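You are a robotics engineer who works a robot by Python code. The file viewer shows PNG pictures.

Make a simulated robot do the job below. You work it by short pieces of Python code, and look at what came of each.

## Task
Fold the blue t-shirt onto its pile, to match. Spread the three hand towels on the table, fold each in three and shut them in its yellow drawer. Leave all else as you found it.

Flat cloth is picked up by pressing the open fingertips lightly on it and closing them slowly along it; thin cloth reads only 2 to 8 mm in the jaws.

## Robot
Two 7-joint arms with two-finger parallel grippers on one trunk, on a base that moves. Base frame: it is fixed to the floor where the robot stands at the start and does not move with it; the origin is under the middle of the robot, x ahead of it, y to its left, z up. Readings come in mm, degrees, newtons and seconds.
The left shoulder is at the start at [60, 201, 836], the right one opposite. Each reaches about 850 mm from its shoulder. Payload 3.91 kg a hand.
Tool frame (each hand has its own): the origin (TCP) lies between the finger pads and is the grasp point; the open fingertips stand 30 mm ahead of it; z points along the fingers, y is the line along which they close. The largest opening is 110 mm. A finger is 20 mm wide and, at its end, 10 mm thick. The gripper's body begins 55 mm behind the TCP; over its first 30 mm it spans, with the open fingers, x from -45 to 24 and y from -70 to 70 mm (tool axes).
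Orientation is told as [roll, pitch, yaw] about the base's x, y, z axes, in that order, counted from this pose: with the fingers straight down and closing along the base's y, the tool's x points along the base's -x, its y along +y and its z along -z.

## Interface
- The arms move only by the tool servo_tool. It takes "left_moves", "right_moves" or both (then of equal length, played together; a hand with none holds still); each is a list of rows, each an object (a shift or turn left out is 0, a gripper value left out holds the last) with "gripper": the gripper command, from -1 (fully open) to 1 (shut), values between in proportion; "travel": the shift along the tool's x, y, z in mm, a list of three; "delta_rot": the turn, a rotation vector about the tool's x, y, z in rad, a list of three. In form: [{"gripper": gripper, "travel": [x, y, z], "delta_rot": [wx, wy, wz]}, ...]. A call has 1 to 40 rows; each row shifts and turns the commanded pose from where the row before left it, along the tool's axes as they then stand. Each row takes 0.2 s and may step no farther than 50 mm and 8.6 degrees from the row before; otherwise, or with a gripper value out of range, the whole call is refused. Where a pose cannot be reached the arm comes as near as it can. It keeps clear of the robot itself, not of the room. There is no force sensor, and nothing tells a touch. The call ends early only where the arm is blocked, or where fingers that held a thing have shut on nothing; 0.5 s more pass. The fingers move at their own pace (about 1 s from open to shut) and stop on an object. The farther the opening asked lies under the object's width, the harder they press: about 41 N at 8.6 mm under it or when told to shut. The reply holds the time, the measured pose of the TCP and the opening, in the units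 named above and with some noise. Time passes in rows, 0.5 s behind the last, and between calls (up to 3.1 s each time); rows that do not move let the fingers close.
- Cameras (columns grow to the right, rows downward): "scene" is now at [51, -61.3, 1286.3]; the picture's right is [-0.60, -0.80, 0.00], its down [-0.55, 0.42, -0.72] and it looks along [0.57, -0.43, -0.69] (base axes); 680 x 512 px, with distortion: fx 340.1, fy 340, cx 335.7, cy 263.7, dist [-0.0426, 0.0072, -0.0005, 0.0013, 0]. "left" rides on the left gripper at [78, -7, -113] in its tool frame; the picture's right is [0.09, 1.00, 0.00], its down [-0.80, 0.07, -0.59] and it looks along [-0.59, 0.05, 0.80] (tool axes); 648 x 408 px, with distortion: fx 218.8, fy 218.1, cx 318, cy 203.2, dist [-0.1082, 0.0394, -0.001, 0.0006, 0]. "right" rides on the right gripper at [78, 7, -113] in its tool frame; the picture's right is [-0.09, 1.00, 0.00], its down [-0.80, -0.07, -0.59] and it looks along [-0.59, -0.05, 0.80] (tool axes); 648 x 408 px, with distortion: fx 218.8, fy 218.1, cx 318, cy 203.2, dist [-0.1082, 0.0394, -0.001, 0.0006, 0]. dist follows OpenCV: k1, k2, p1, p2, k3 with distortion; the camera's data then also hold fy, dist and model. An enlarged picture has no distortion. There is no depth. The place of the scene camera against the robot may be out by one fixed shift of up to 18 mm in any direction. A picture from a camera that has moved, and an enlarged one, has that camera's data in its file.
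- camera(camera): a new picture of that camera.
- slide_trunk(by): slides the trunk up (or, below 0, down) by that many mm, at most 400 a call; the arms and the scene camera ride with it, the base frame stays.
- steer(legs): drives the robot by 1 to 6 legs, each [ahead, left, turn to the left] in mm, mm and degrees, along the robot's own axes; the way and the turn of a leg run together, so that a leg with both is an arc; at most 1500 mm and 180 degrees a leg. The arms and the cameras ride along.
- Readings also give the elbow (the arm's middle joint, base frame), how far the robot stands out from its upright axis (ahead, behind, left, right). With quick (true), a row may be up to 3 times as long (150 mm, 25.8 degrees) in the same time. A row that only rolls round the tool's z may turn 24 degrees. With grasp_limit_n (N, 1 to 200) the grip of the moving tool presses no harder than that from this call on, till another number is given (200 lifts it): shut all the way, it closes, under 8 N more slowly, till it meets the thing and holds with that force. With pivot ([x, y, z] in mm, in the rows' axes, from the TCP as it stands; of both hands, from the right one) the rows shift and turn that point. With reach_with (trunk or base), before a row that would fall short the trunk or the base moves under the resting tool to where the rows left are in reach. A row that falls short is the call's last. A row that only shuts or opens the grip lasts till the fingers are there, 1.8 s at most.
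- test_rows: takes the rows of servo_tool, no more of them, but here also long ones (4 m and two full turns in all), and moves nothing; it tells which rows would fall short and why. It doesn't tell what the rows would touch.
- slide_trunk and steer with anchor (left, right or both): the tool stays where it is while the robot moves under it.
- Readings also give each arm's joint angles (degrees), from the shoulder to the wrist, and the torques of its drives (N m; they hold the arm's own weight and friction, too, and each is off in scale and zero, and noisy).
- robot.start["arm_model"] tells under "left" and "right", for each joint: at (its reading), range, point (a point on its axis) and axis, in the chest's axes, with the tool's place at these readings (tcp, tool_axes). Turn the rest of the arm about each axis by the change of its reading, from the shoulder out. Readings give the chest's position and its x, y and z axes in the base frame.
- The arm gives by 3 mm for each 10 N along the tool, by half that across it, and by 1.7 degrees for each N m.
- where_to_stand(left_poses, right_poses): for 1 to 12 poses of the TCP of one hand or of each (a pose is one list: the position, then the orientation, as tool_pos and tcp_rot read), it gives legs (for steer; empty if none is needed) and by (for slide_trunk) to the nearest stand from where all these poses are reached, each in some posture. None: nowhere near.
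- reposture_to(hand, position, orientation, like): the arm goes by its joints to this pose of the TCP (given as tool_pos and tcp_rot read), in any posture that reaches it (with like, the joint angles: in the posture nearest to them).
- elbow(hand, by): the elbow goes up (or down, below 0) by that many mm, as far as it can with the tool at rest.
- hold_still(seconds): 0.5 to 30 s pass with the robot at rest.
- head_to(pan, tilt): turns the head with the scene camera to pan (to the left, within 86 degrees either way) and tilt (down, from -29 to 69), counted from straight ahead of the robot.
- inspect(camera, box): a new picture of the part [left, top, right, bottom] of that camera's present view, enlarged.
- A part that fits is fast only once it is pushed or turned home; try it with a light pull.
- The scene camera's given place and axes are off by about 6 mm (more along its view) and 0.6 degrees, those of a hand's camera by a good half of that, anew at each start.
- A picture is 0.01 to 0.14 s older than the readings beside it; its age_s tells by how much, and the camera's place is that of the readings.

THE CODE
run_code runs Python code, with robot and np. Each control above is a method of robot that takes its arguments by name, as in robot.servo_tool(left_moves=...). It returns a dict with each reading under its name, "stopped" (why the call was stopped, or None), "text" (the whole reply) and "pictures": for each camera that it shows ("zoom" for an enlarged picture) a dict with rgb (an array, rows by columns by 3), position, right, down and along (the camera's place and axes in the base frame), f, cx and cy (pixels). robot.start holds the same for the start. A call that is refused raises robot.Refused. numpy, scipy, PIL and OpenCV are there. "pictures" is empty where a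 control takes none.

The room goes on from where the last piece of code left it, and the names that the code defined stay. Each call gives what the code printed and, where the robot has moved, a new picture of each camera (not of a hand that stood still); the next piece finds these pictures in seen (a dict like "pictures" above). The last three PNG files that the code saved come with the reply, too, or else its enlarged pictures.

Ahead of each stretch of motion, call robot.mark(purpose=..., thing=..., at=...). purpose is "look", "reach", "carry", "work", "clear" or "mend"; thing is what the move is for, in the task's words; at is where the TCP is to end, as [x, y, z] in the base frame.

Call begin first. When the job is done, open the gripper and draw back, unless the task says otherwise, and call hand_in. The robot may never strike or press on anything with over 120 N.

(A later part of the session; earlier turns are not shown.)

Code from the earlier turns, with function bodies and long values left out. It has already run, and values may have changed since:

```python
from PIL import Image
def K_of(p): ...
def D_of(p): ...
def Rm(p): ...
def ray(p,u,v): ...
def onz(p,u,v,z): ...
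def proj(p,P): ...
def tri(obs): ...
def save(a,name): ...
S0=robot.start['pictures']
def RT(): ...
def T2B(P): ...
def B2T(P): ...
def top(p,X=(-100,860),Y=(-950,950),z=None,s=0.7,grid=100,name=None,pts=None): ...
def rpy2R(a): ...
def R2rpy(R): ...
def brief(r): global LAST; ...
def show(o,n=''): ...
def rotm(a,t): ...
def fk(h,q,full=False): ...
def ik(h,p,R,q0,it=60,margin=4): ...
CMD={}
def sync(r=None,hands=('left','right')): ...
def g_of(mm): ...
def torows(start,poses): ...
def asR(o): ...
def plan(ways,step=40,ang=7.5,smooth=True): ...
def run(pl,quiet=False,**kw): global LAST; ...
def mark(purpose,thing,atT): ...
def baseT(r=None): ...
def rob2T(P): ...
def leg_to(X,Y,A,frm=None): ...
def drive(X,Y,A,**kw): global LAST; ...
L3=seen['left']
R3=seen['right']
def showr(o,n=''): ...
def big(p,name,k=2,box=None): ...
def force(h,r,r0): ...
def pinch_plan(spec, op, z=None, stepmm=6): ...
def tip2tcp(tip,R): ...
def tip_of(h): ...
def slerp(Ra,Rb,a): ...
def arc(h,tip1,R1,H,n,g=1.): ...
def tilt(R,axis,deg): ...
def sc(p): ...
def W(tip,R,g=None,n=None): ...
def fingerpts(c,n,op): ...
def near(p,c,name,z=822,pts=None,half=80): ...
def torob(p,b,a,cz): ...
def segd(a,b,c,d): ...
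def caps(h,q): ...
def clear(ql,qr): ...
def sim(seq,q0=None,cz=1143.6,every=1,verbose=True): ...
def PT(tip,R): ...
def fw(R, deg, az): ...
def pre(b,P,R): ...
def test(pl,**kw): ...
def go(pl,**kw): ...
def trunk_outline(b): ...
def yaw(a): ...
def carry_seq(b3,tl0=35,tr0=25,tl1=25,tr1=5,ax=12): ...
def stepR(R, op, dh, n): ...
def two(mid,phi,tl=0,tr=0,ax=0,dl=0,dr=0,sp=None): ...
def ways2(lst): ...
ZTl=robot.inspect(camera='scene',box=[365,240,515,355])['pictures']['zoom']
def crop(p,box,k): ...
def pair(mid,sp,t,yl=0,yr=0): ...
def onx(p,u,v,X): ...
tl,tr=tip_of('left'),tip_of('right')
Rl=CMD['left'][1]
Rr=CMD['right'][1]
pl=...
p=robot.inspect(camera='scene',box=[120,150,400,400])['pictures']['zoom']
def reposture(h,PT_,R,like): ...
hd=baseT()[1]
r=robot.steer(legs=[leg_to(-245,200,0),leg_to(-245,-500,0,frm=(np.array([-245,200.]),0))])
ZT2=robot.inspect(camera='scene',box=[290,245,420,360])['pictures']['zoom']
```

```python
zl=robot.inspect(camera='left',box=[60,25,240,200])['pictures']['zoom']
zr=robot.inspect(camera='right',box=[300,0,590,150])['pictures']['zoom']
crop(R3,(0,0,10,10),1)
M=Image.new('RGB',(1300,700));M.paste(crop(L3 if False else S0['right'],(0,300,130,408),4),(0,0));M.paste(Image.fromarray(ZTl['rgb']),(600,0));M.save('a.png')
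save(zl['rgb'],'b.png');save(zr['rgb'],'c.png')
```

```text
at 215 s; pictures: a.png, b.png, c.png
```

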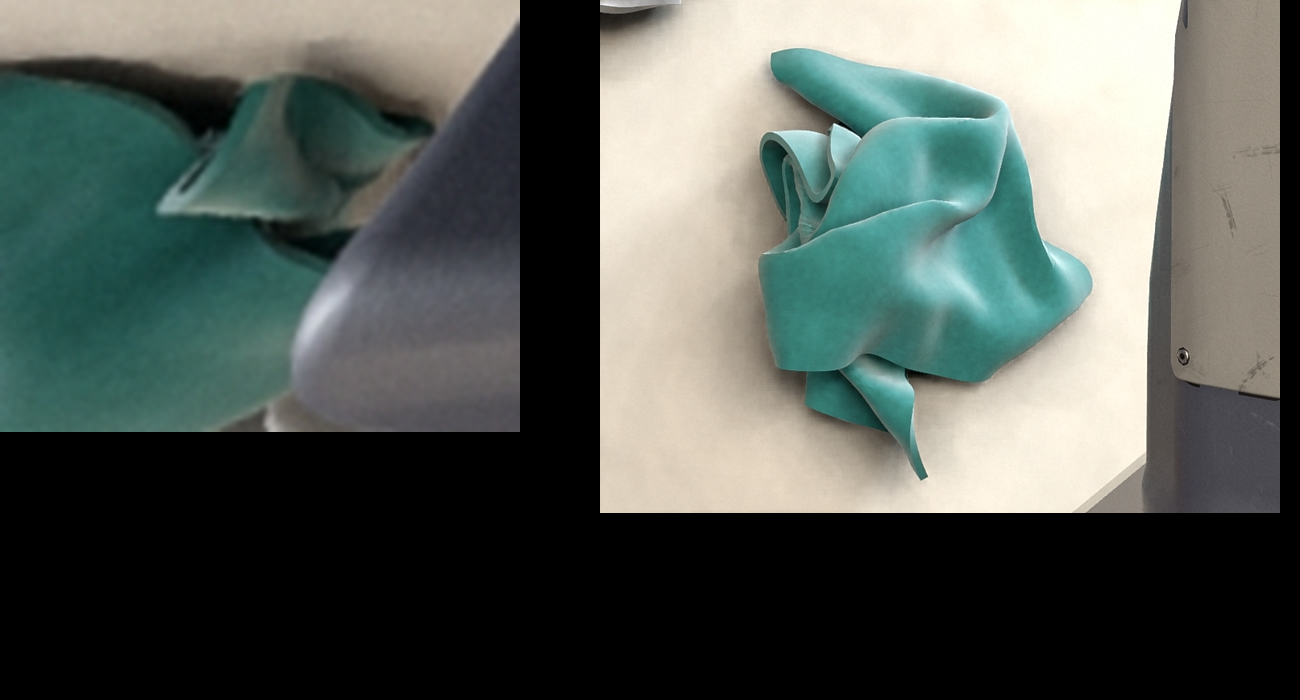

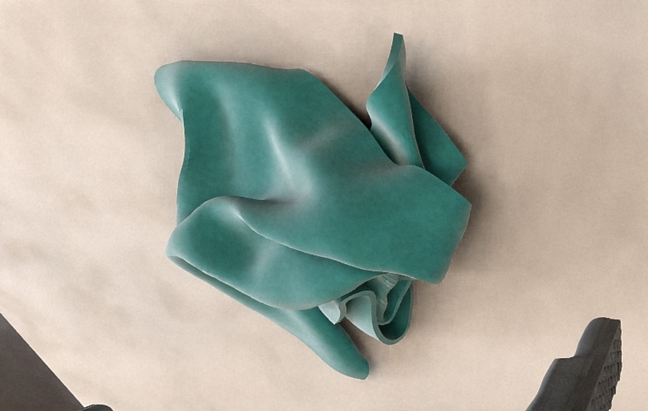

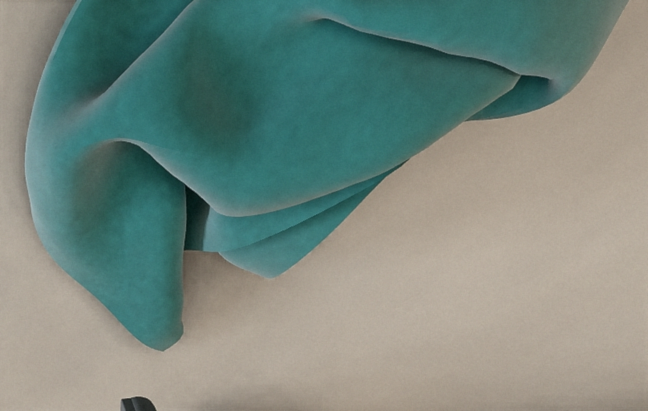

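```python
A_,B_=sc(ZT2),sc(ZTl)
show([(A_,135,417),(zl,398,34),(B_,325,479)],'C2 tip')
show([(A_,131,288),(zl,411,160),(B_,242,370)],'C2 root')
show([(A_,101,315),(zl,468,165),(B_,205,403)],'C3')
show([(A_,72,252),(zl,471,205),(B_,176,368)],'C1')
show([(zl,335,323),(B_,233,124)],'C4')
show([(A_,328,26),(zl,365,379),(B_,175,52),(zr,163,350)],'far tip')
top(A_,X=(50,370),Y=(-720,-400),z=835,s=2.5,grid=50,name='a.png')
```

```text
C2 tip [  61.9 -450.3  827.8] [0.8, 2.7, 3.1] base [ 486.2 -672.3  827.8]
C2 root [ 124.  -448.5  850. ] [0.5, 0.5, 0.1] base [ 545.9 -689.4  850. ]
C3 [ 127.6 -431.5  815.7] [3.1, 3.3, 3.3] base [ 554.5 -674.3  815.7]
C1 [ 144.7 -417.9  853.9] [0.5, 2.5, 2.4] base [ 574.9 -666.5  853.9]
C4 [ 241.7 -550.3  837.9] [1.5, 1.5] base [ 627.4 -822.   837.9]
far tip [ 305.4 -562.9  821.5] [0.6, 3.0, 3.5, 1.4] base [ 684.2 -853.2  821.5]
at 215 s; pictures: a.png
```

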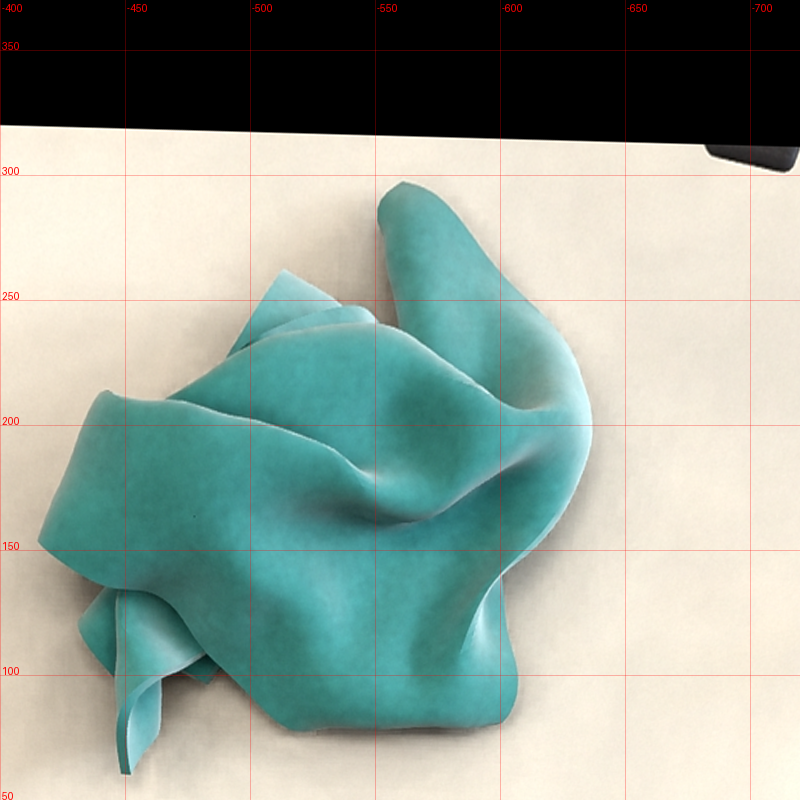

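```python
cL=np.array([80,-455,0.])
mark('reach','teal hand towel',cL+[0,0,853])
r=go(plan({'left':[W(cL+[5,15,905],yaw(0),g_of(50)),W(cL+[0,0,860],yaw(0)),W(cL+[0,0,822],yaw(0),None,3)]},step=35))
mark('work','teal hand towel',cL+[0,0,853])
r=run(pinch_plan({'left':[0,0,0]},50,stepmm=12))
pl=plan({'left':[W([85,-455,880],yaw(0)),W([200,-440,1100],fw(yaw(0),20,0)),W([270,-420,1330],fw(yaw(0),45,0))]},step=36)
mark('work','teal hand towel',pl['left'][-1][0])
r=go(pl)
```

```text
rows 12 every row is in reach
left T [  80.3 -455.   851.3] rpyT [-0.2  0.1 -0.2] open 51.4 q [-32.2, 58.8, -13.9, 120.8, -34.0, 11.2, 59.3] elbT [  46.9 -400.2 1363. ]
right T [ 244.2 -639.4  992.7] rpyT [  0.2 -10.   -1.2] open 60.5 q [-3.1, 41.4, 13.9, 99.2, -46.5, 44.5, 46.2] elbT [  15.2 -793.2 1388. ]
base T [-263.7 -506.3] -1.5 out [540.0, 290.0, 300.0, 350.0] chest z 1145.5 t 218.2 stopped None
err {'left': array([ 0.3,  0. , -0.7])}
left T [  80.5 -455.1  851.4] rpyT [0.3 0.2 0.1] open 3.1 q [-32.5, 58.9, -13.9, 120.5, -33.7, 11.9, 59.5] elbT [  46.2 -401.5 1363. ]
right T [ 244.4 -639.5  992.7] rpyT [  0.1 -10.   -1.1] open 60.5 q [-3.1, 41.4, 13.9, 99.2, -46.5, 44.5, 46.2] elbT [  15.2 -793.2 1388. ]
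base T [-263.7 -506.3] -1.5 out [540.0, 290.0, 300.0, 350.0] chest z 1145.5 t 225.7 stopped None
err {'left': array([ 0.5, -0.1, -0.6])}
rows 16 every row is in reach
left T [ 248.7 -419.8 1351.1] rpyT [  0.  -45.2   0.1] open 3.1 q [-41.6, 10.1, -6.7, 87.0, -44.9, 59.2, 44.1] elbT [-148.7 -233.5 1472. ]
right T [ 244.5 -639.2  992.6] rpyT [  0.1 -10.   -1.1] open 60.5 q [-3.1, 41.5, 13.9, 99.1, -46.5, 44.5, 46.2] elbT [  15.2 -793.2 1388. ]
base T [-263.7 -506.3] -1.5 out [540.0, 290.0, 350.0, 350.0] chest z 1145.8 t 229.6 stopped None
err {'left': array([-0. ,  0.2, -0.1])}
at 230 s; pictures: scene, left
```

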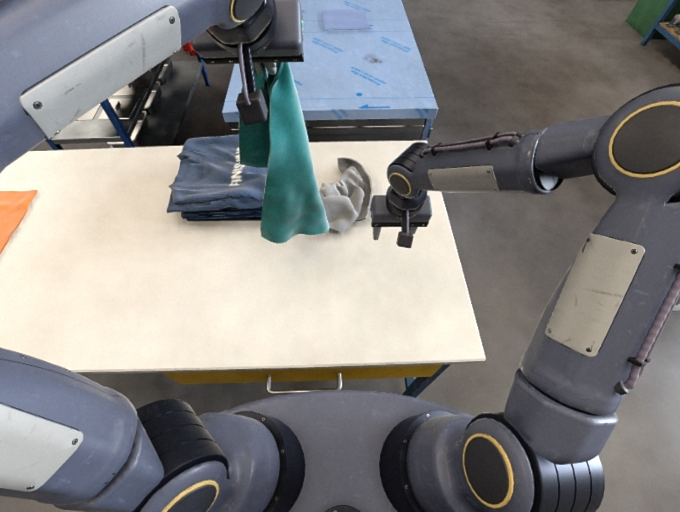

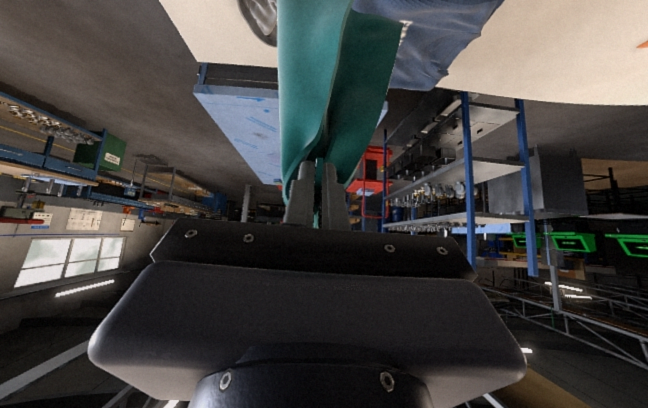

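```python
za=robot.inspect(camera='scene',box=[180,30,380,260])['pictures']['zoom']
zl=robot.inspect(camera='left',box=[200,0,480,230])['pictures']['zoom']
R=robot.camera(camera='right')['pictures']['right']
```

```text
at 233 s; pictures: 263_zoom.png, 264_zoom.png
```

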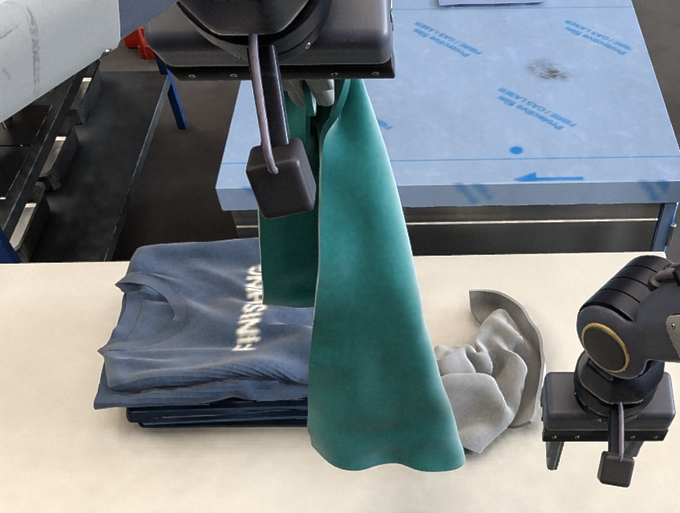

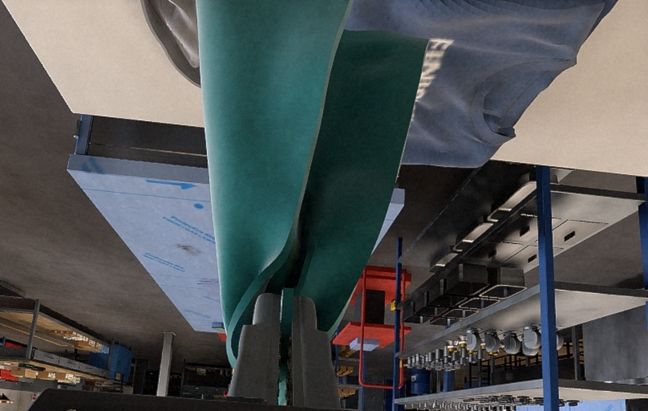

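```python
show([(sc(za),262,305),(zl,430,39)],'short corner');show([(sc(za),312,306),(zl,345,31)],'along its lower edge');print(tip_of('left'))
def sideR(az,down=0,flip=False):
    # fingers point toward azimuth az, tipped down by `down`; closing axis horizontal
    a=np.radians(az);d=np.radians(down);z=np.array([np.cos(a)*np.cos(d),np.sin(a)*np.cos(d),-np.sin(d)])
    y=np.array([-np.sin(a),np.cos(a),0.]);y=-y if flip else y
    return np.stack([np.cross(y,z),y,z],1)
print(np.abs(sideR(0,45)-fw(yaw(0),45,0)).max())
pl=plan({'left':[W([250,-420,1335],fw(yaw(-60),35,0)),W([235,-420,1335],fw(yaw(-120),30,0)),W([230,-420,1335],fw(yaw(-175),30,0))],
         'right':[W([235,-660,1000],sideR(15,68),g_of(65)),W([225,-660,1030],sideR(40,50),g_of(70)),W([215,-650,1060],sideR(65,30),g_of(75))]},step=36)
mark('work','teal hand towel',pl['left'][-1][0])
r=go(pl)
```

```text
short corner [ 319.5 -333.3 1113.5] [2.2, 2.2] base [ 767.1 -638.6 1113.5]
along its lower edge [ 320.3 -384.8 1112.1] [5.0, 5.0] base [ 752.3 -688.  1112.1]
[ 270. -420. 1330.]
0.0
rows 26 every row is in reach
left T [ 214.7 -420.  1360.8] rpyT [   2.8   29.8 -174.2] open 2.9 q [-27.6, 12.7, 11.7, 76.8, -37.0, 79.5, -136.8] elbT [-127.8 -230.1 1468. ]
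right T [ 204.3 -673.1 1075.1] rpyT [  0.6 -60.   64.3] open 73.4 q [69.4, 59.1, 80.5, 113.6, -36.7, 33.4, -51.5] elbT [ -112.5 -1028.8  1216. ]
base T [-263.7 -506.3] -1.5 out [520.0, 290.0, 360.0, 590.0] chest z 1145.8 t 239.7 stopped None
err {'left': array([-0.3,  0. , -0.2]), 'right': array([0.3, 0.5, 0.1])}
at 240 s; pictures: scene, right, left
```

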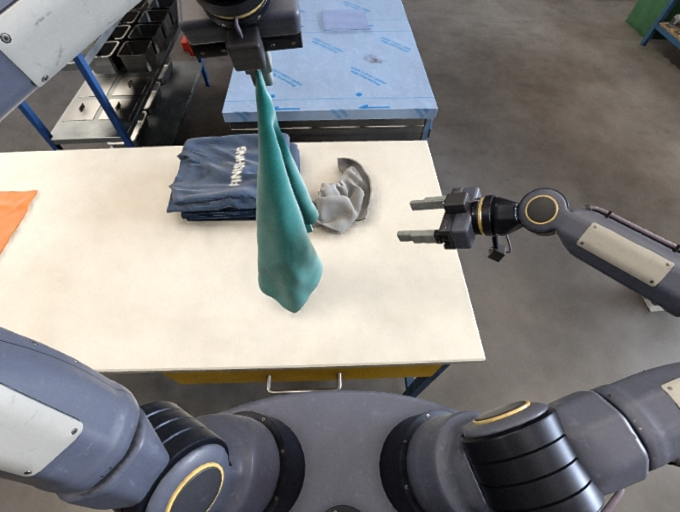

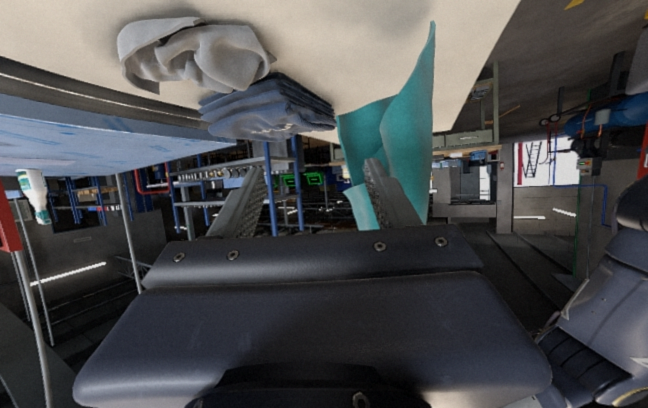

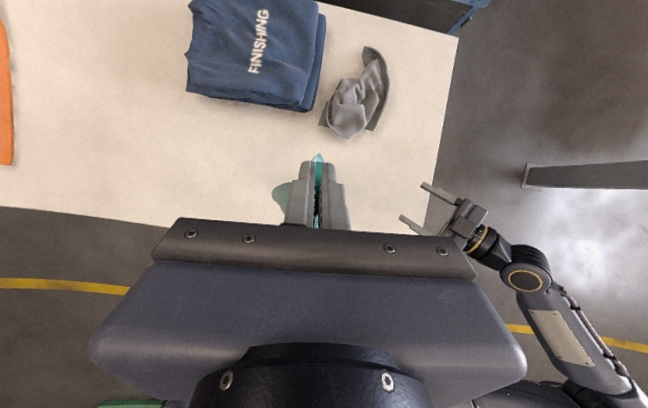

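```python
za=robot.inspect(camera='scene',box=[235,130,355,270])['pictures']['zoom']
zr=robot.inspect(camera='right',box=[290,90,460,240])['pictures']['zoom']
```

```text
at 243 s; pictures: 269_zoom.png, 270_zoom.png
```

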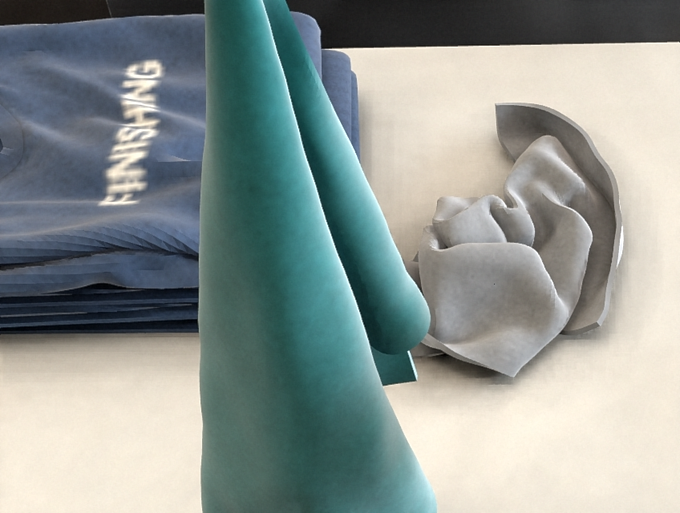

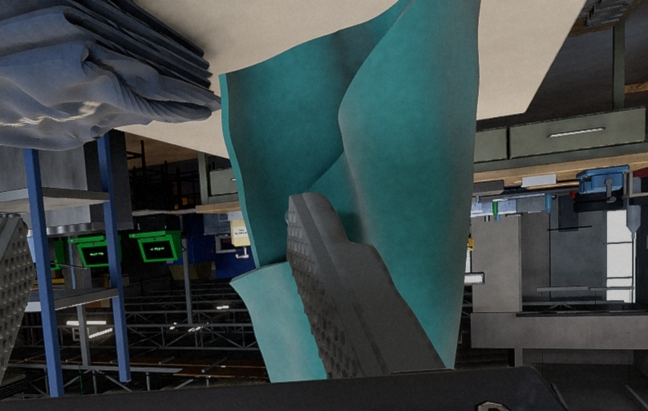

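```python
o,d=ray(zr,231,283)
for t in range(260,420,20):
    P=o+d*t;print(t,B2T(P),round(np.linalg.norm(B2T(P)-tip_of('left'))),proj(sc(za),P))
show([(sc(za),416,380),(zr,222,75)],'long corner')
show([(sc(za),400,354),(zr,290,260)],'flap lower edge')
```

```text
260 [ 234.8 -553.4 1081.5] 286 [[558.3 278. ]]
280 [ 242.1 -534.8 1083. ] 277 [[522.6 266.5]]
300 [ 249.5 -516.3 1084.4] 269 [[487.2 255. ]]
320 [ 256.8 -497.7 1085.9] 262 [[452.  243.6]]
340 [ 264.1 -479.2 1087.3] 257 [[417.1 232.2]]
360 [ 271.5 -460.6 1088.8] 253 [[382.4 221. ]]
380 [ 278.8 -442.1 1090.2] 251 [[348.  209.8]]
400 [ 286.1 -423.5 1091.7] 250 [[313.9 198.7]]
long corner [ 261.4 -472.5  964.8] [2.5, 2.5] base [ 669.6 -753.8  964.8]
flap lower edge [ 216.8 -472.5 1066.9] [15.2, 15.2] base [ 627.2 -740.3 1066.9]
at 243 s; pictures: none, as the robot has not moved
```

```python
RG=sideR(82,22);G=np.array([260,-452,984.])
pl=plan({'right':[(G-RG[:,2]*130+[0,0,5],slerp(CMD['right'][1],RG,.7),g_of(58)),(G-RG[:,2]*70,RG,g_of(52))]},step=25)
mark('reach','teal hand towel',G)
r=go(pl)
R=robot.camera(camera='right')['pictures']['right']
zr2=robot.inspect(camera='right',box=[230,70,410,230])['pictures']['zoom']
za2=robot.inspect(camera='scene',box=[260,170,400,290])['pictures']['zoom']
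```

```text
rows 8 every row is in reach
left T [ 214.4 -419.7 1360.5] rpyT [   2.8   29.8 -174.2] open 2.9 q [-27.7, 12.6, 11.7, 76.6, -37.0, 79.8, -136.8] elbT [-127.8 -230.1 1466. ]
right T [ 251.  -515.2 1010.8] rpyT [  0.1 -68.   82. ] open 51.4 q [43.1, 82.0, 70.8, 96.7, -41.1, 34.1, -62.2] elbT [  32.2 -949.3 1110. ]
base T [-263.7 -506.3] -1.5 out [560.0, 290.0, 360.0, 500.0] chest z 1144.3 t 245.5 stopped None
err {'right': array([0. , 1.1, 0.6])}
at 246 s; pictures: scene, right, 274_zoom.png, 275_zoom.png
```

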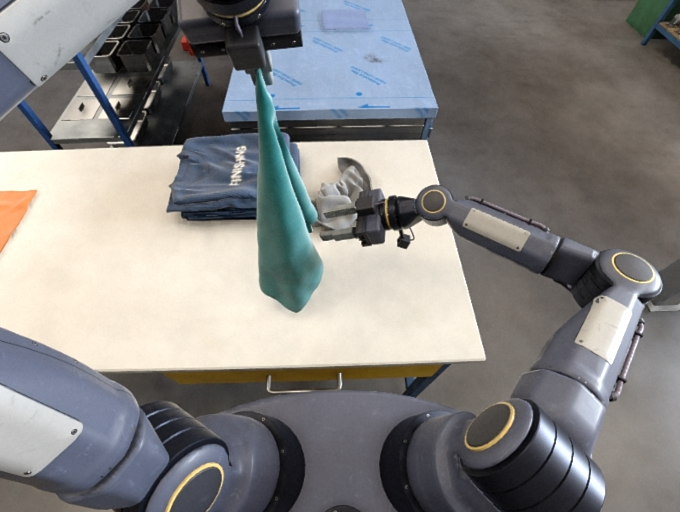

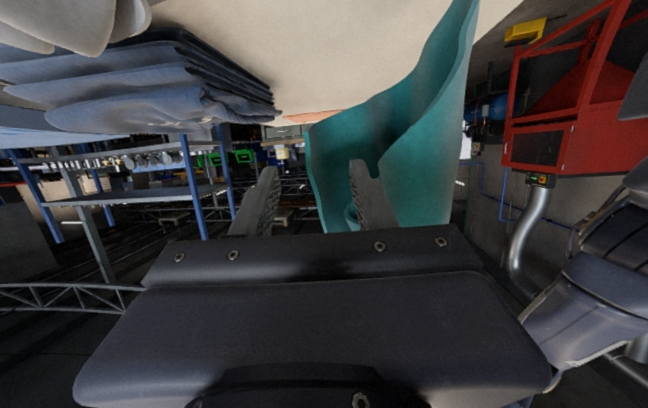

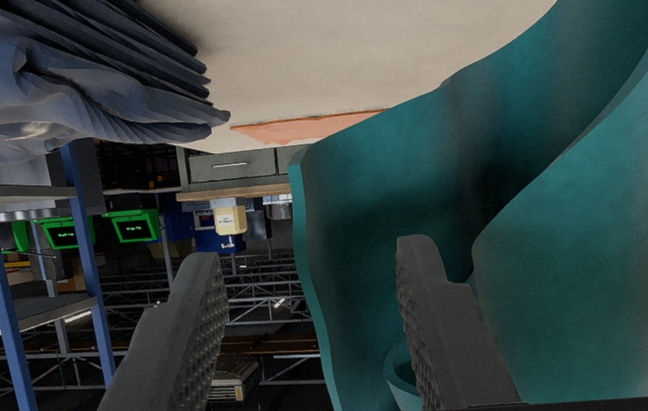

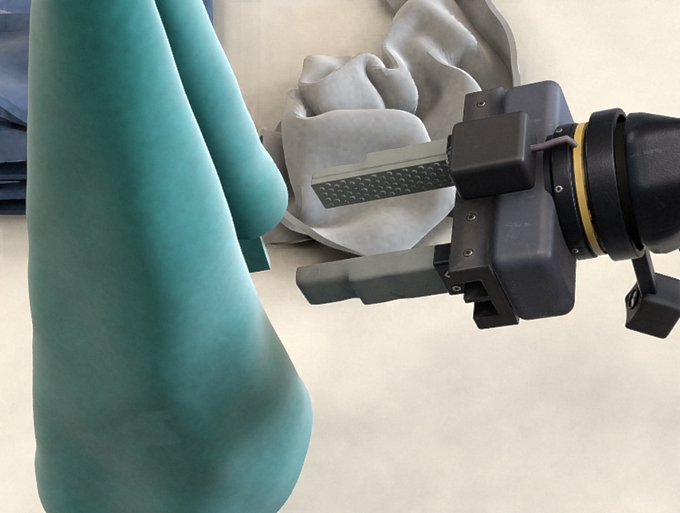

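```python
show([(zr,222,75),(zr2,295,165),(sc(za2),269,268)],'corner');show([(zr2,295,165),(sc(za2),269,268)],'corner')
C=B2T(tri([(zr,222,75),(zr2,295,165),(sc(za2),269,268)])[0])
G=C+[1,3,24];print(G)
r=go(plan({'right':[(G,RG,None,4),(G,RG,1.,5),(G,RG,1.,2)]},step=20,smooth=False))
a=robot.inspect(camera='right',box=[230,70,410,230])
```

```text
corner [ 263.3 -467.6  964.7] [2.0, 1.4, 2.7] base [ 672.9 -749.7  964.7]
corner [ 262.1 -467.3  965. ] [1.9, 1.9] base [ 671.8 -749.   965. ]
[ 264.3 -464.6  988.7]
rows 11 every row is in reach
left T [ 214.6 -419.5 1360.3] rpyT [   2.8   29.8 -174.2] open 2.9 q [-27.7, 12.6, 11.7, 76.6, -37.0, 79.8, -136.8] elbT [-127.8 -230.1 1466. ]
right T [ 264.4 -463.7  989.1] rpyT [ -0.1 -68.   82.2] open 3.4 q [35.2, 85.8, 67.1, 91.8, -42.6, 29.4, -61.6] elbT [  63.8 -910.  1101. ]
base T [-263.7 -506.3] -1.5 out [570.0, 290.0, 360.0, 460.0] chest z 1144.3 t 254.1 stopped None
err {'right': array([0.2, 0.9, 0.4])}
at 254 s; pictures: scene, right, 279_zoom.png
```

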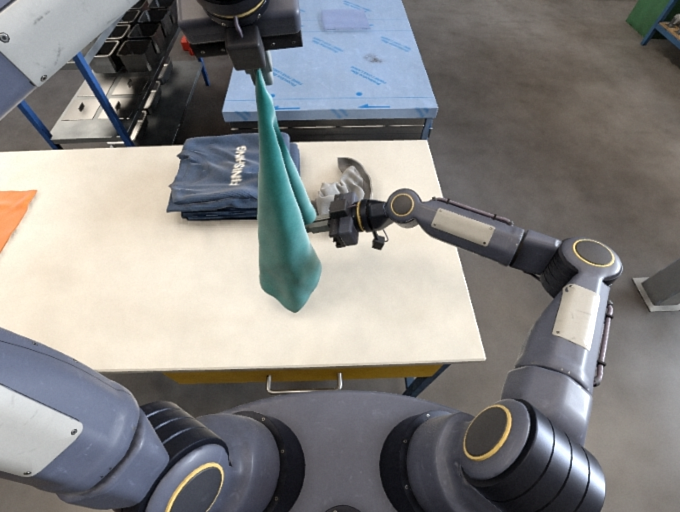

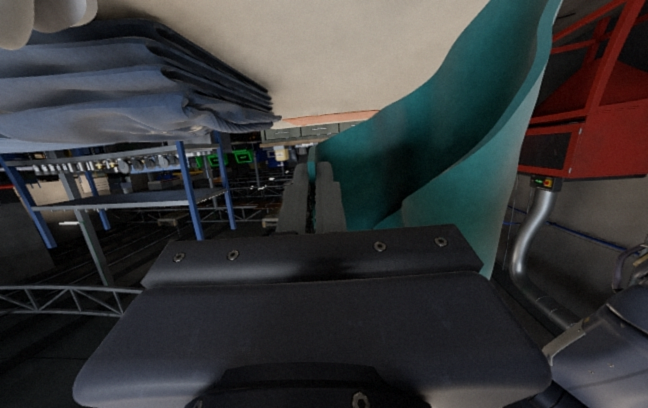

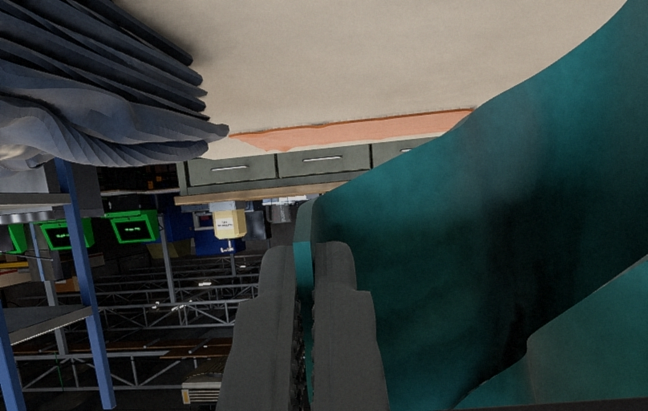

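```python
tl,tr=tip_of('left'),tip_of('right');print(tl,tr,np.linalg.norm(tl-tr))
m0=(tl+tr)/2;m1=np.array([200,-470,1200.]);v0=(tl-tr);L0=np.linalg.norm(v0);v0=v0/L0;v1=np.array([0,1.,0])
Rl0,Rr0=CMD['left'][1],CMD['right'][1];Rl1=fw(yaw(-182),25,0);Rr1=fw(sideR(90,75),25,0)
lst=[]
for a in(.25,.5,.75,1):
    v=v0*(1-a)+v1*a;v/=np.linalg.norm(v);m=m0*(1-a)+m1*a;Ls=345+5*a
    lst.append((W(m+v*Ls/2,slerp(Rl0,Rl1,a)),W(m-v*Ls/2,slerp(Rr0,Rr1,a))))
pl=plan(ways2(lst),step=26)
mark('work','teal hand towel',pl['left'][-1][0])
r=go(pl)
```

```text
[ 230. -420. 1335.] [ 268.1 -437.1  977.5] 359.9502221586916
rows 14 every row is in reach
left T [ 186.9 -294.5 1226.5] rpyT [ -0.7  25.2 178.1] open 2.9 q [-12.0, -0.2, 1.6, 104.8, -29.3, 57.2, -159.0] elbT [-193. -193. 1462.]
right T [ 187.4 -650.5 1226.4] rpyT [-25.6 -13.4  96.6] open 3.4 q [49.2, 20.2, 84.1, 103.0, -40.5, 60.5, -51.9] elbT [-134.8 -905.8 1413. ]
base T [-263.7 -506.3] -1.5 out [480.0, 290.0, 390.0, 470.0] chest z 1144.7 t 257.7 stopped None
err {'left': array([-0.5,  0.5, -0.7]), 'right': array([-0.3,  2.2,  0.1])}
at 258 s; pictures: scene, right, left
```

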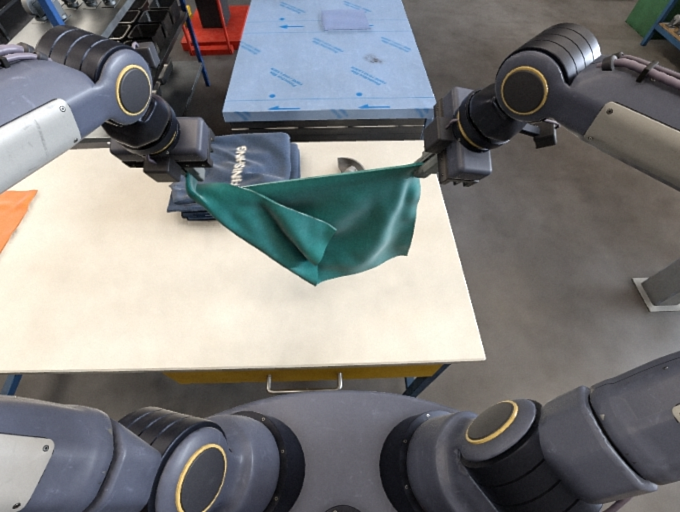

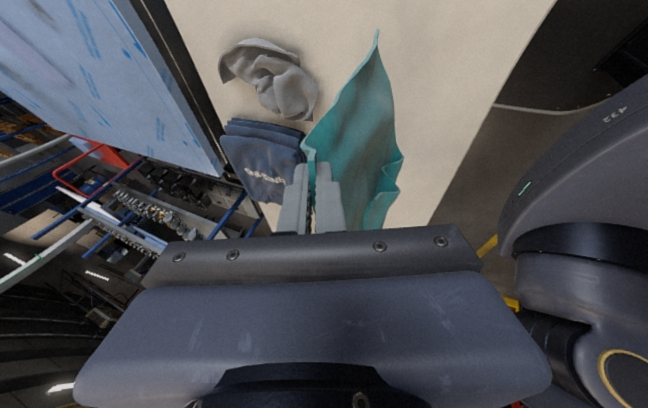

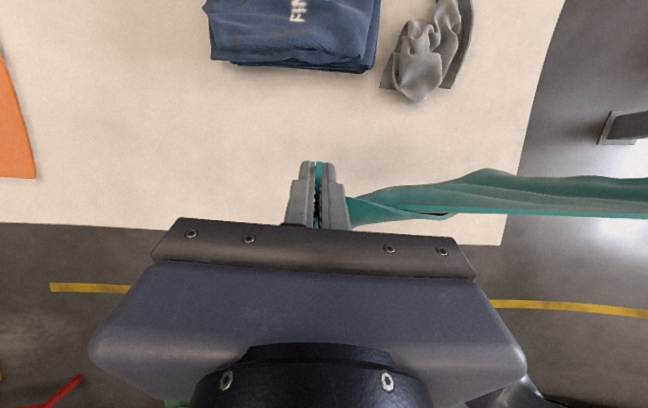

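```python
a=robot.inspect(camera='scene',box=[160,130,440,300]);b=robot.inspect(camera='scene',box=[165,150,265,230]);c=robot.inspect(camera='left',box=[280,140,480,240])
```

```text
at 261 s; pictures: 284_zoom.png, 285_zoom.png, 286_zoom.png
```

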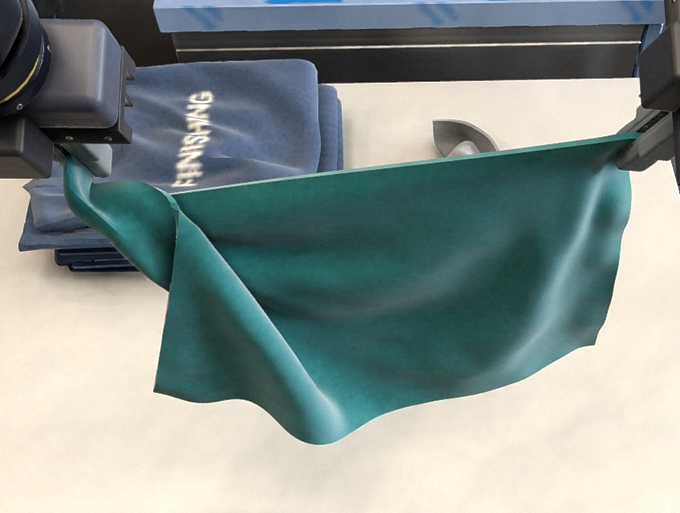

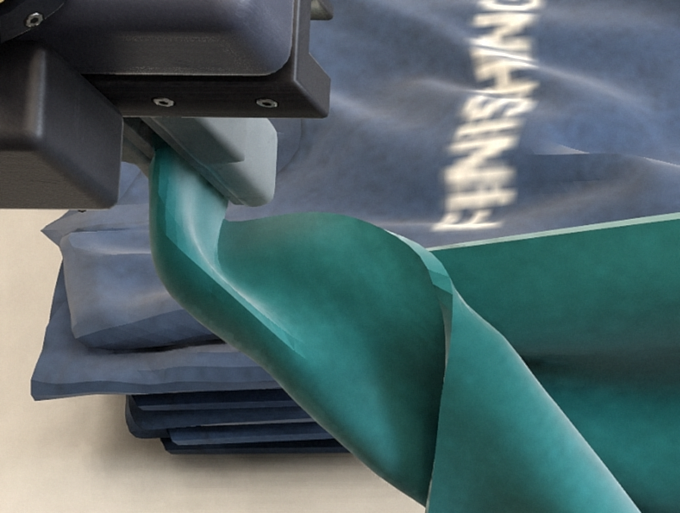

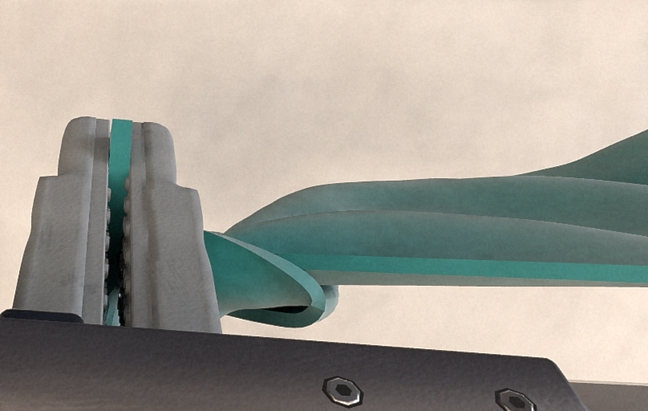

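```python
lst=[(W([260,-298,1215],fw(yaw(-182),55,0)),W([260,-642,1215],fw(sideR(90,75),30,0))),
     (W([325,-298,1235],fw(yaw(-182),95,0)),W([325,-642,1235],fw(sideR(90,75),40,0)))]
pl=plan(ways2(lst),step=26)
mark('work','teal hand towel',pl['left'][-1][0])
r=go(pl)
a=robot.inspect(camera='scene',box=[150,70,450,290])
```

```text
rows 10 every row is in reach
left T [ 294.8 -298.  1232.1] rpyT [-157.9   84.5   22.1] open 2.9 q [117.1, -60.0, 91.1, 126.8, -8.3, -63.7, -135.6] elbT [ -67.5 -499.4 1394. ]
right T [ 305.8 -649.6 1257.8] rpyT [-40.7 -11.7  99.6] open 3.4 q [31.3, 30.7, 69.8, 88.5, -58.0, 54.1, -51.9] elbT [ -63.2 -899.8 1388. ]
base T [-263.7 -506.3] -1.5 out [600.0, 290.0, 300.0, 470.0] chest z 1145.3 t 265.6 stopped None
err {'left': array([-0.4,  0. , -0.3]), 'right': array([-0.6,  0.2,  0.6])}
at 266 s; pictures: scene, right, left, 289_zoom.png
```

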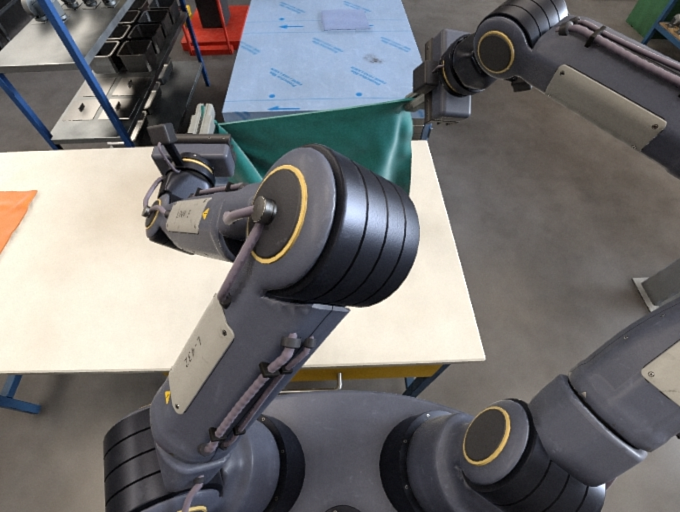

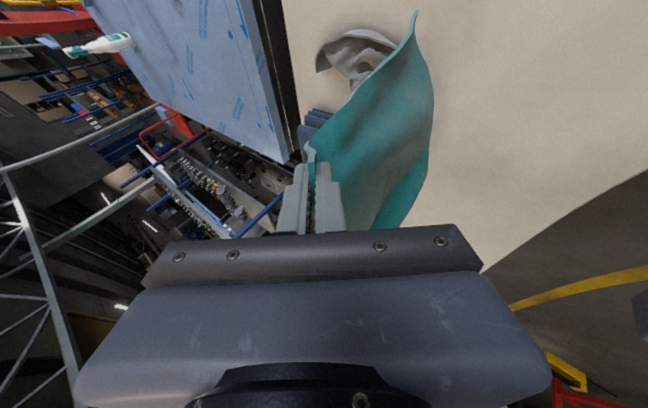

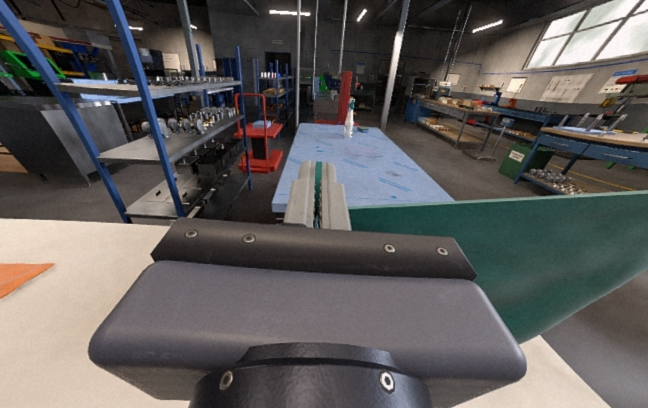

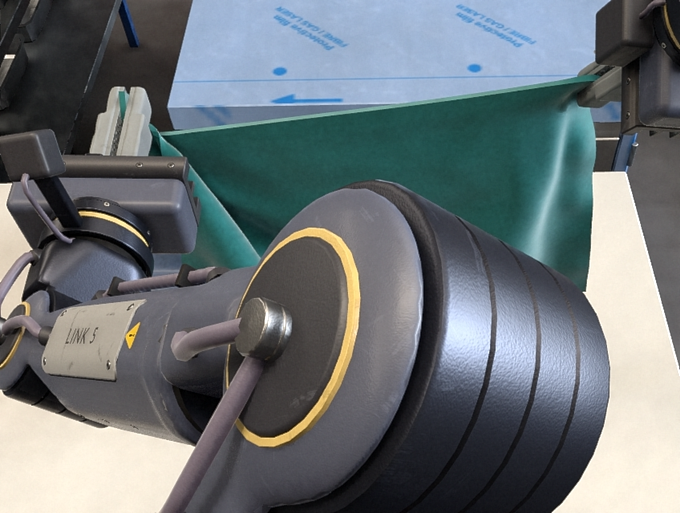

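```python
def teal_ways(off):
    o=np.array(off,float)
    return [(W(o+[330,-298,1130],fw(yaw(-182),90,0)),W(o+[330,-642,1130],fw(sideR(90,75),35,0))),
     (W(o+[380,-298,1000],fw(yaw(-182),75,0)),W(o+[380,-642,1000],fw(sideR(90,75),32,0))),
     (W(o+[470,-298,880],fw(yaw(-182),60,0)),W(o+[470,-642,880],fw(sideR(90,80),35,0))),
     (W(o+[475,-298,840],fw(yaw(-182),55,0)),W(o+[475,-642,840],fw(sideR(90,80),35,0)))]
test(plan(ways2(teal_ways([0,0,0])),step=30))
sim([(tuple(baseT()[0])+(baseT()[1],),{'left':w[0][:2],'right':w[1][:2]}) for w in teal_ways([0,0,0])])
```

```text
rows 16 left hand would fall short: row 7, 8, 9, 10, 11, 12, 13, 14, 15, 16 (row 7: joint 1, 2 at its end (1 is at the shoulder); short by 28.0 mm and 3.0 degrees; another posture of the arm reaches the last pose; with reach_with the robot looks for a place from which the rows are in reach)
0 {'left': (np.float64(3.4), [125, -80, 98, 126, 2, -69, -125]), 'right': (np.float64(0.0), [31, 39, 62, 94, -65, 47, -48])} clear 155
1 {'left': (np.float64(53.4), [125, -80, 108, 116, -3, -42, -128]), 'right': (np.float64(0.0), [27, 55, 50, 87, -76, 40, -46])} clear 156
2 {'left': (np.float64(154.4), [125, -80, 114, 101, -17, -10, -117]), 'right': (np.float64(0.0), [18, 75, 41, 63, -86, 34, -48])} clear 146
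3 {'left': (np.float64(179.0), [125, -80, 117, 100, -23, -7, -112]), 'right': (np.float64(0.0), [18, 80, 39, 59, -87, 31, -49])} clear 148
at 269 s; pictures: scene
```

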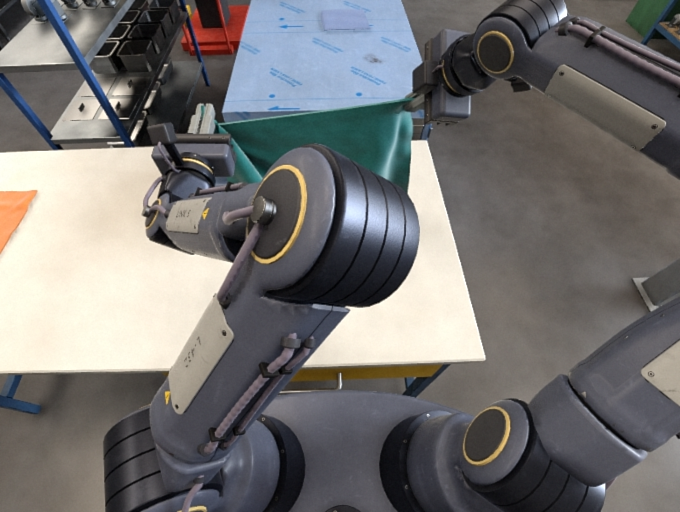

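```python
def lw(X,z,t,tr=30,dy=0): return (W([X,-298+dy,z],fw(yaw(-182),t,0)),W([X,-642+dy,z],fw(sideR(90,75),tr,0)))
end=[lw(380,1000,50),lw(470,880,50)]
cands={'rev':[lw(260,1215,55),lw(200,1200,25),lw(300,1200,25),lw(350,1130,40)],
 'rev_hi':[lw(260,1260,55),lw(200,1270,30),lw(330,1250,35),lw(360,1130,45)],
 'up':[lw(320,1330,70),lw(290,1360,55),lw(360,1280,50)],
 'up2':[lw(300,1380,80),lw(380,1350,70),lw(380,1150,55)],
 'left':[lw(280,1270,60,dy=40),lw(230,1290,45,dy=80),lw(330,1230,45,dy=80)]}
for k,c_ in cands.items():
    print(k,end=' ');test(plan(ways2(c_+end),step=40))
```

```text
rev rows 24 every row is in reach
rev_hi rows 26 every row is in reach
up rows 21 every row is in reach
up2 rows 22 left hand would fall short: row 17, 18, 19, 20, 21, 22 (row 17: joint 1 at its end (1 is at the shoulder); short by 22.0 mm and 1.0 degrees; another posture of the arm reaches the last pose; with reach_with the robot looks for a place from which the rows are in reach)
left rows 22 left hand would fall short: row 17, 18, 19, 20, 21, 22 (row 17: joint 1 at its end (1 is at the shoulder); short by 29.0 mm and 1.0 degrees; another posture of the arm reaches the last pose; with reach_with the robot looks for a place from which the rows are in reach)
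at 269 s; pictures: scene
```

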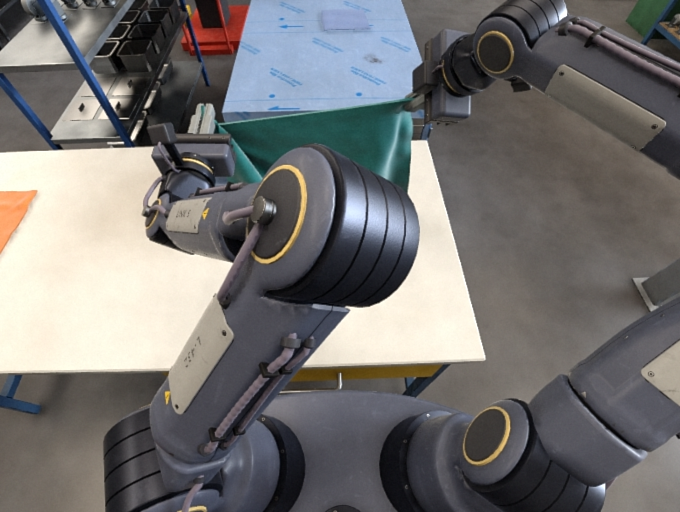

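```python
full=plan(ways2(cands['up']+end),step=40);n=len(plan(ways2(cands['up']),step=40)['left'])
mark('mend','teal hand towel',full['left'][n-1][0])
r=run({h:full[h][:n] for h in full})
```

```text
left T [ 344.  -297.6 1234.7] rpyT [ -2.4  49.9 176.9] open 2.9 q [35.7, 24.6, 59.1, 94.9, -76.5, 44.2, -131.3] elbT [ -75.7 -129.6 1406. ]
right T [ 353.  -649.4 1240.2] rpyT [-31.1 -13.   97.7] open 3.4 q [21.1, 42.0, 65.4, 71.1, -57.7, 67.7, -58.3] elbT [   0.7 -879.6 1353. ]
base T [-263.7 -506.3] -1.5 out [640.0, 290.0, 460.0, 440.0] chest z 1144.9 t 272.3 stopped None
err {'left': array([-0.1,  0.4, -0. ]), 'right': array([0.5, 0.4, 0.2])}
at 272 s; pictures: scene, right, left
```

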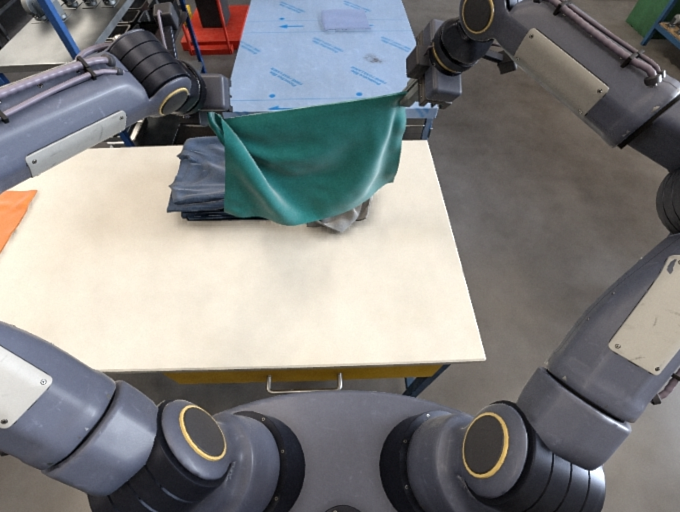

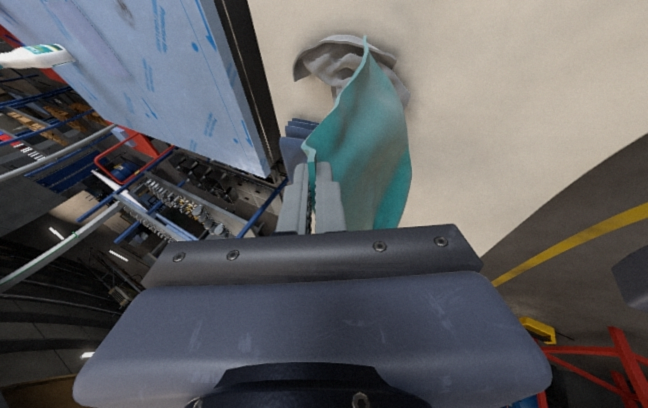

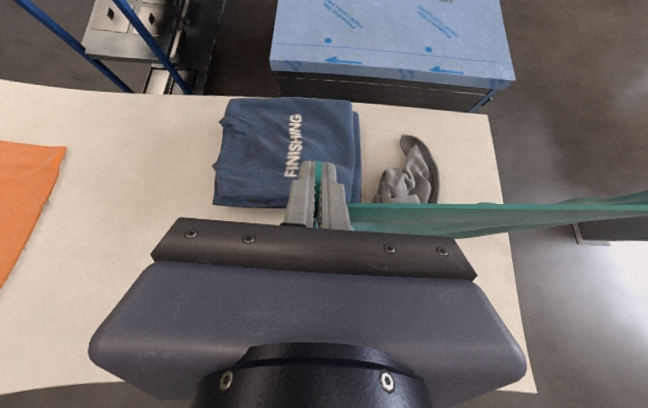

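```python
mark('carry','teal hand towel',[0,290,1235])
r=robot.steer(legs=[leg_to(-600,70,0)]);brief(r);sync(r)
print(tip_of('left'),tip_of('right'))
def lw2(X,z,t,tr=32): return (W([X,295,z],fw(yaw(-182),t,0)),W([X,-51,z],fw(sideR(90,78),tr,0)))
pl=plan(ways2([lw2(-35,1130,50),lw2(-40,990,50),lw2(20,905,50),lw2(120,868,52)]),step=30)
mark('work','teal hand towel',pl['left'][-1][0])
r=go(pl)
```

```text
left T [  -3.3  298.9 1234.8] rpyT [ -2.4  49.9 178.9] open 2.9 q [35.8, 24.6, 59.1, 94.9, -76.4, 44.2, -131.4] elbT [-429.   451.7 1406. ]
right T [  18.2  -52.4 1240.7] rpyT [-31.1 -13.   99.7] open 3.4 q [21.1, 42.0, 65.4, 71.1, -57.7, 67.8, -58.3] elbT [-326.1 -296.1 1353. ]
base T [-595.8   65.8] 0.7 out [640.0, 290.0, 460.0, 440.0] chest z 1144.9 t 276.5 stopped None
[  19.7  299.7 1215.5] [  32.5  -44.1 1215.7]
rows 17 every row is in reach
left T [ 96.3 294.5 886.8] rpyT [ -2.2  51.7 177.2] open 2.9 q [31.3, 72.2, 38.1, 81.8, -145.8, 32.9, -88.4] elbT [-267.9  463.  1185. ]
right T [103.6 -57.1 892. ] rpyT [-32.4 -10.   96.5] open 3.4 q [21.0, 74.6, 41.8, 67.8, -86.0, 34.4, -45.9] elbT [-232.7 -272.8 1189.9]
base T [-595.9   65.8] 0.7 out [730.0, 290.0, 480.0, 420.0] chest z 1145.2 t 280.5 stopped None
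err {'left': array([-0. , -0.5,  0.3]), 'right': array([-0.9,  0.1, -0.9])}
at 281 s; pictures: scene, right, left
```

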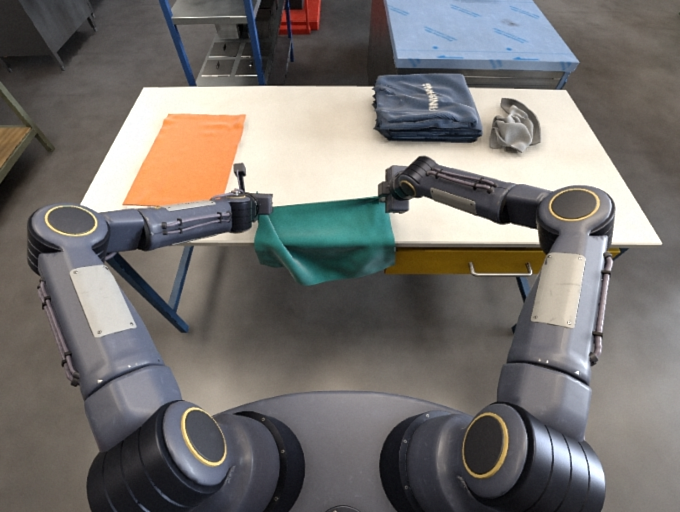

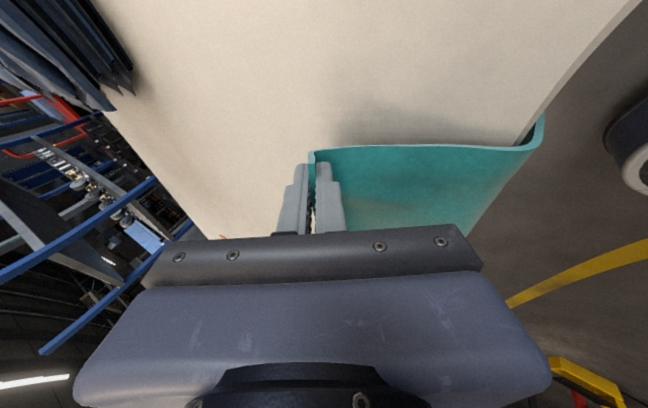

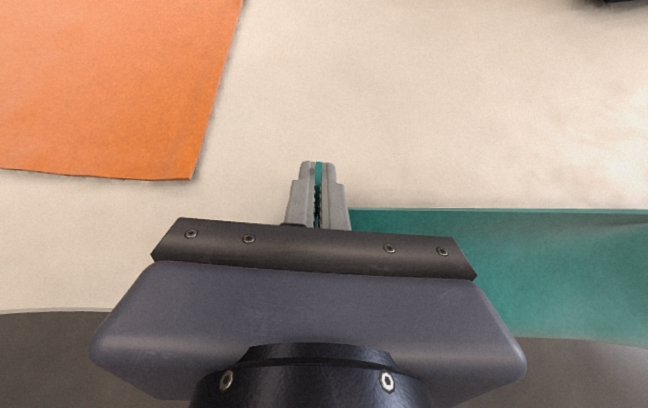

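```python
mark('work','teal hand towel',[300,295,887])
drive(-390,66,0.3)
p=robot.inspect(camera='scene',box=[210,170,450,330])['pictures']['zoom']
top(sc(p),X=(-20,450),Y=(-150,450),z=824,s=1.4,grid=50,name='a.png');save(p['rgb'],'b.png')
```

```text
left T [303.  293.6 886.7] rpyT [ -2.2  51.8 177.2] open 2.9 q [31.3, 72.2, 38.1, 81.6, -145.8, 32.8, -88.4] elbT [ -62.   462.2 1185. ]
right T [309.9 -58.  892.1] rpyT [-32.5 -10.   96.3] open 3.4 q [20.9, 74.6, 41.7, 67.7, -86.1, 34.4, -45.7] elbT [ -27.2 -272.6 1190. ]
base T [-393.2   63.7] 0.5 out [730.0, 290.0, 480.0, 420.0] chest z 1145.2 t 282.7 stopped None
at 283 s; pictures: scene, right, left, a.png, b.png
```

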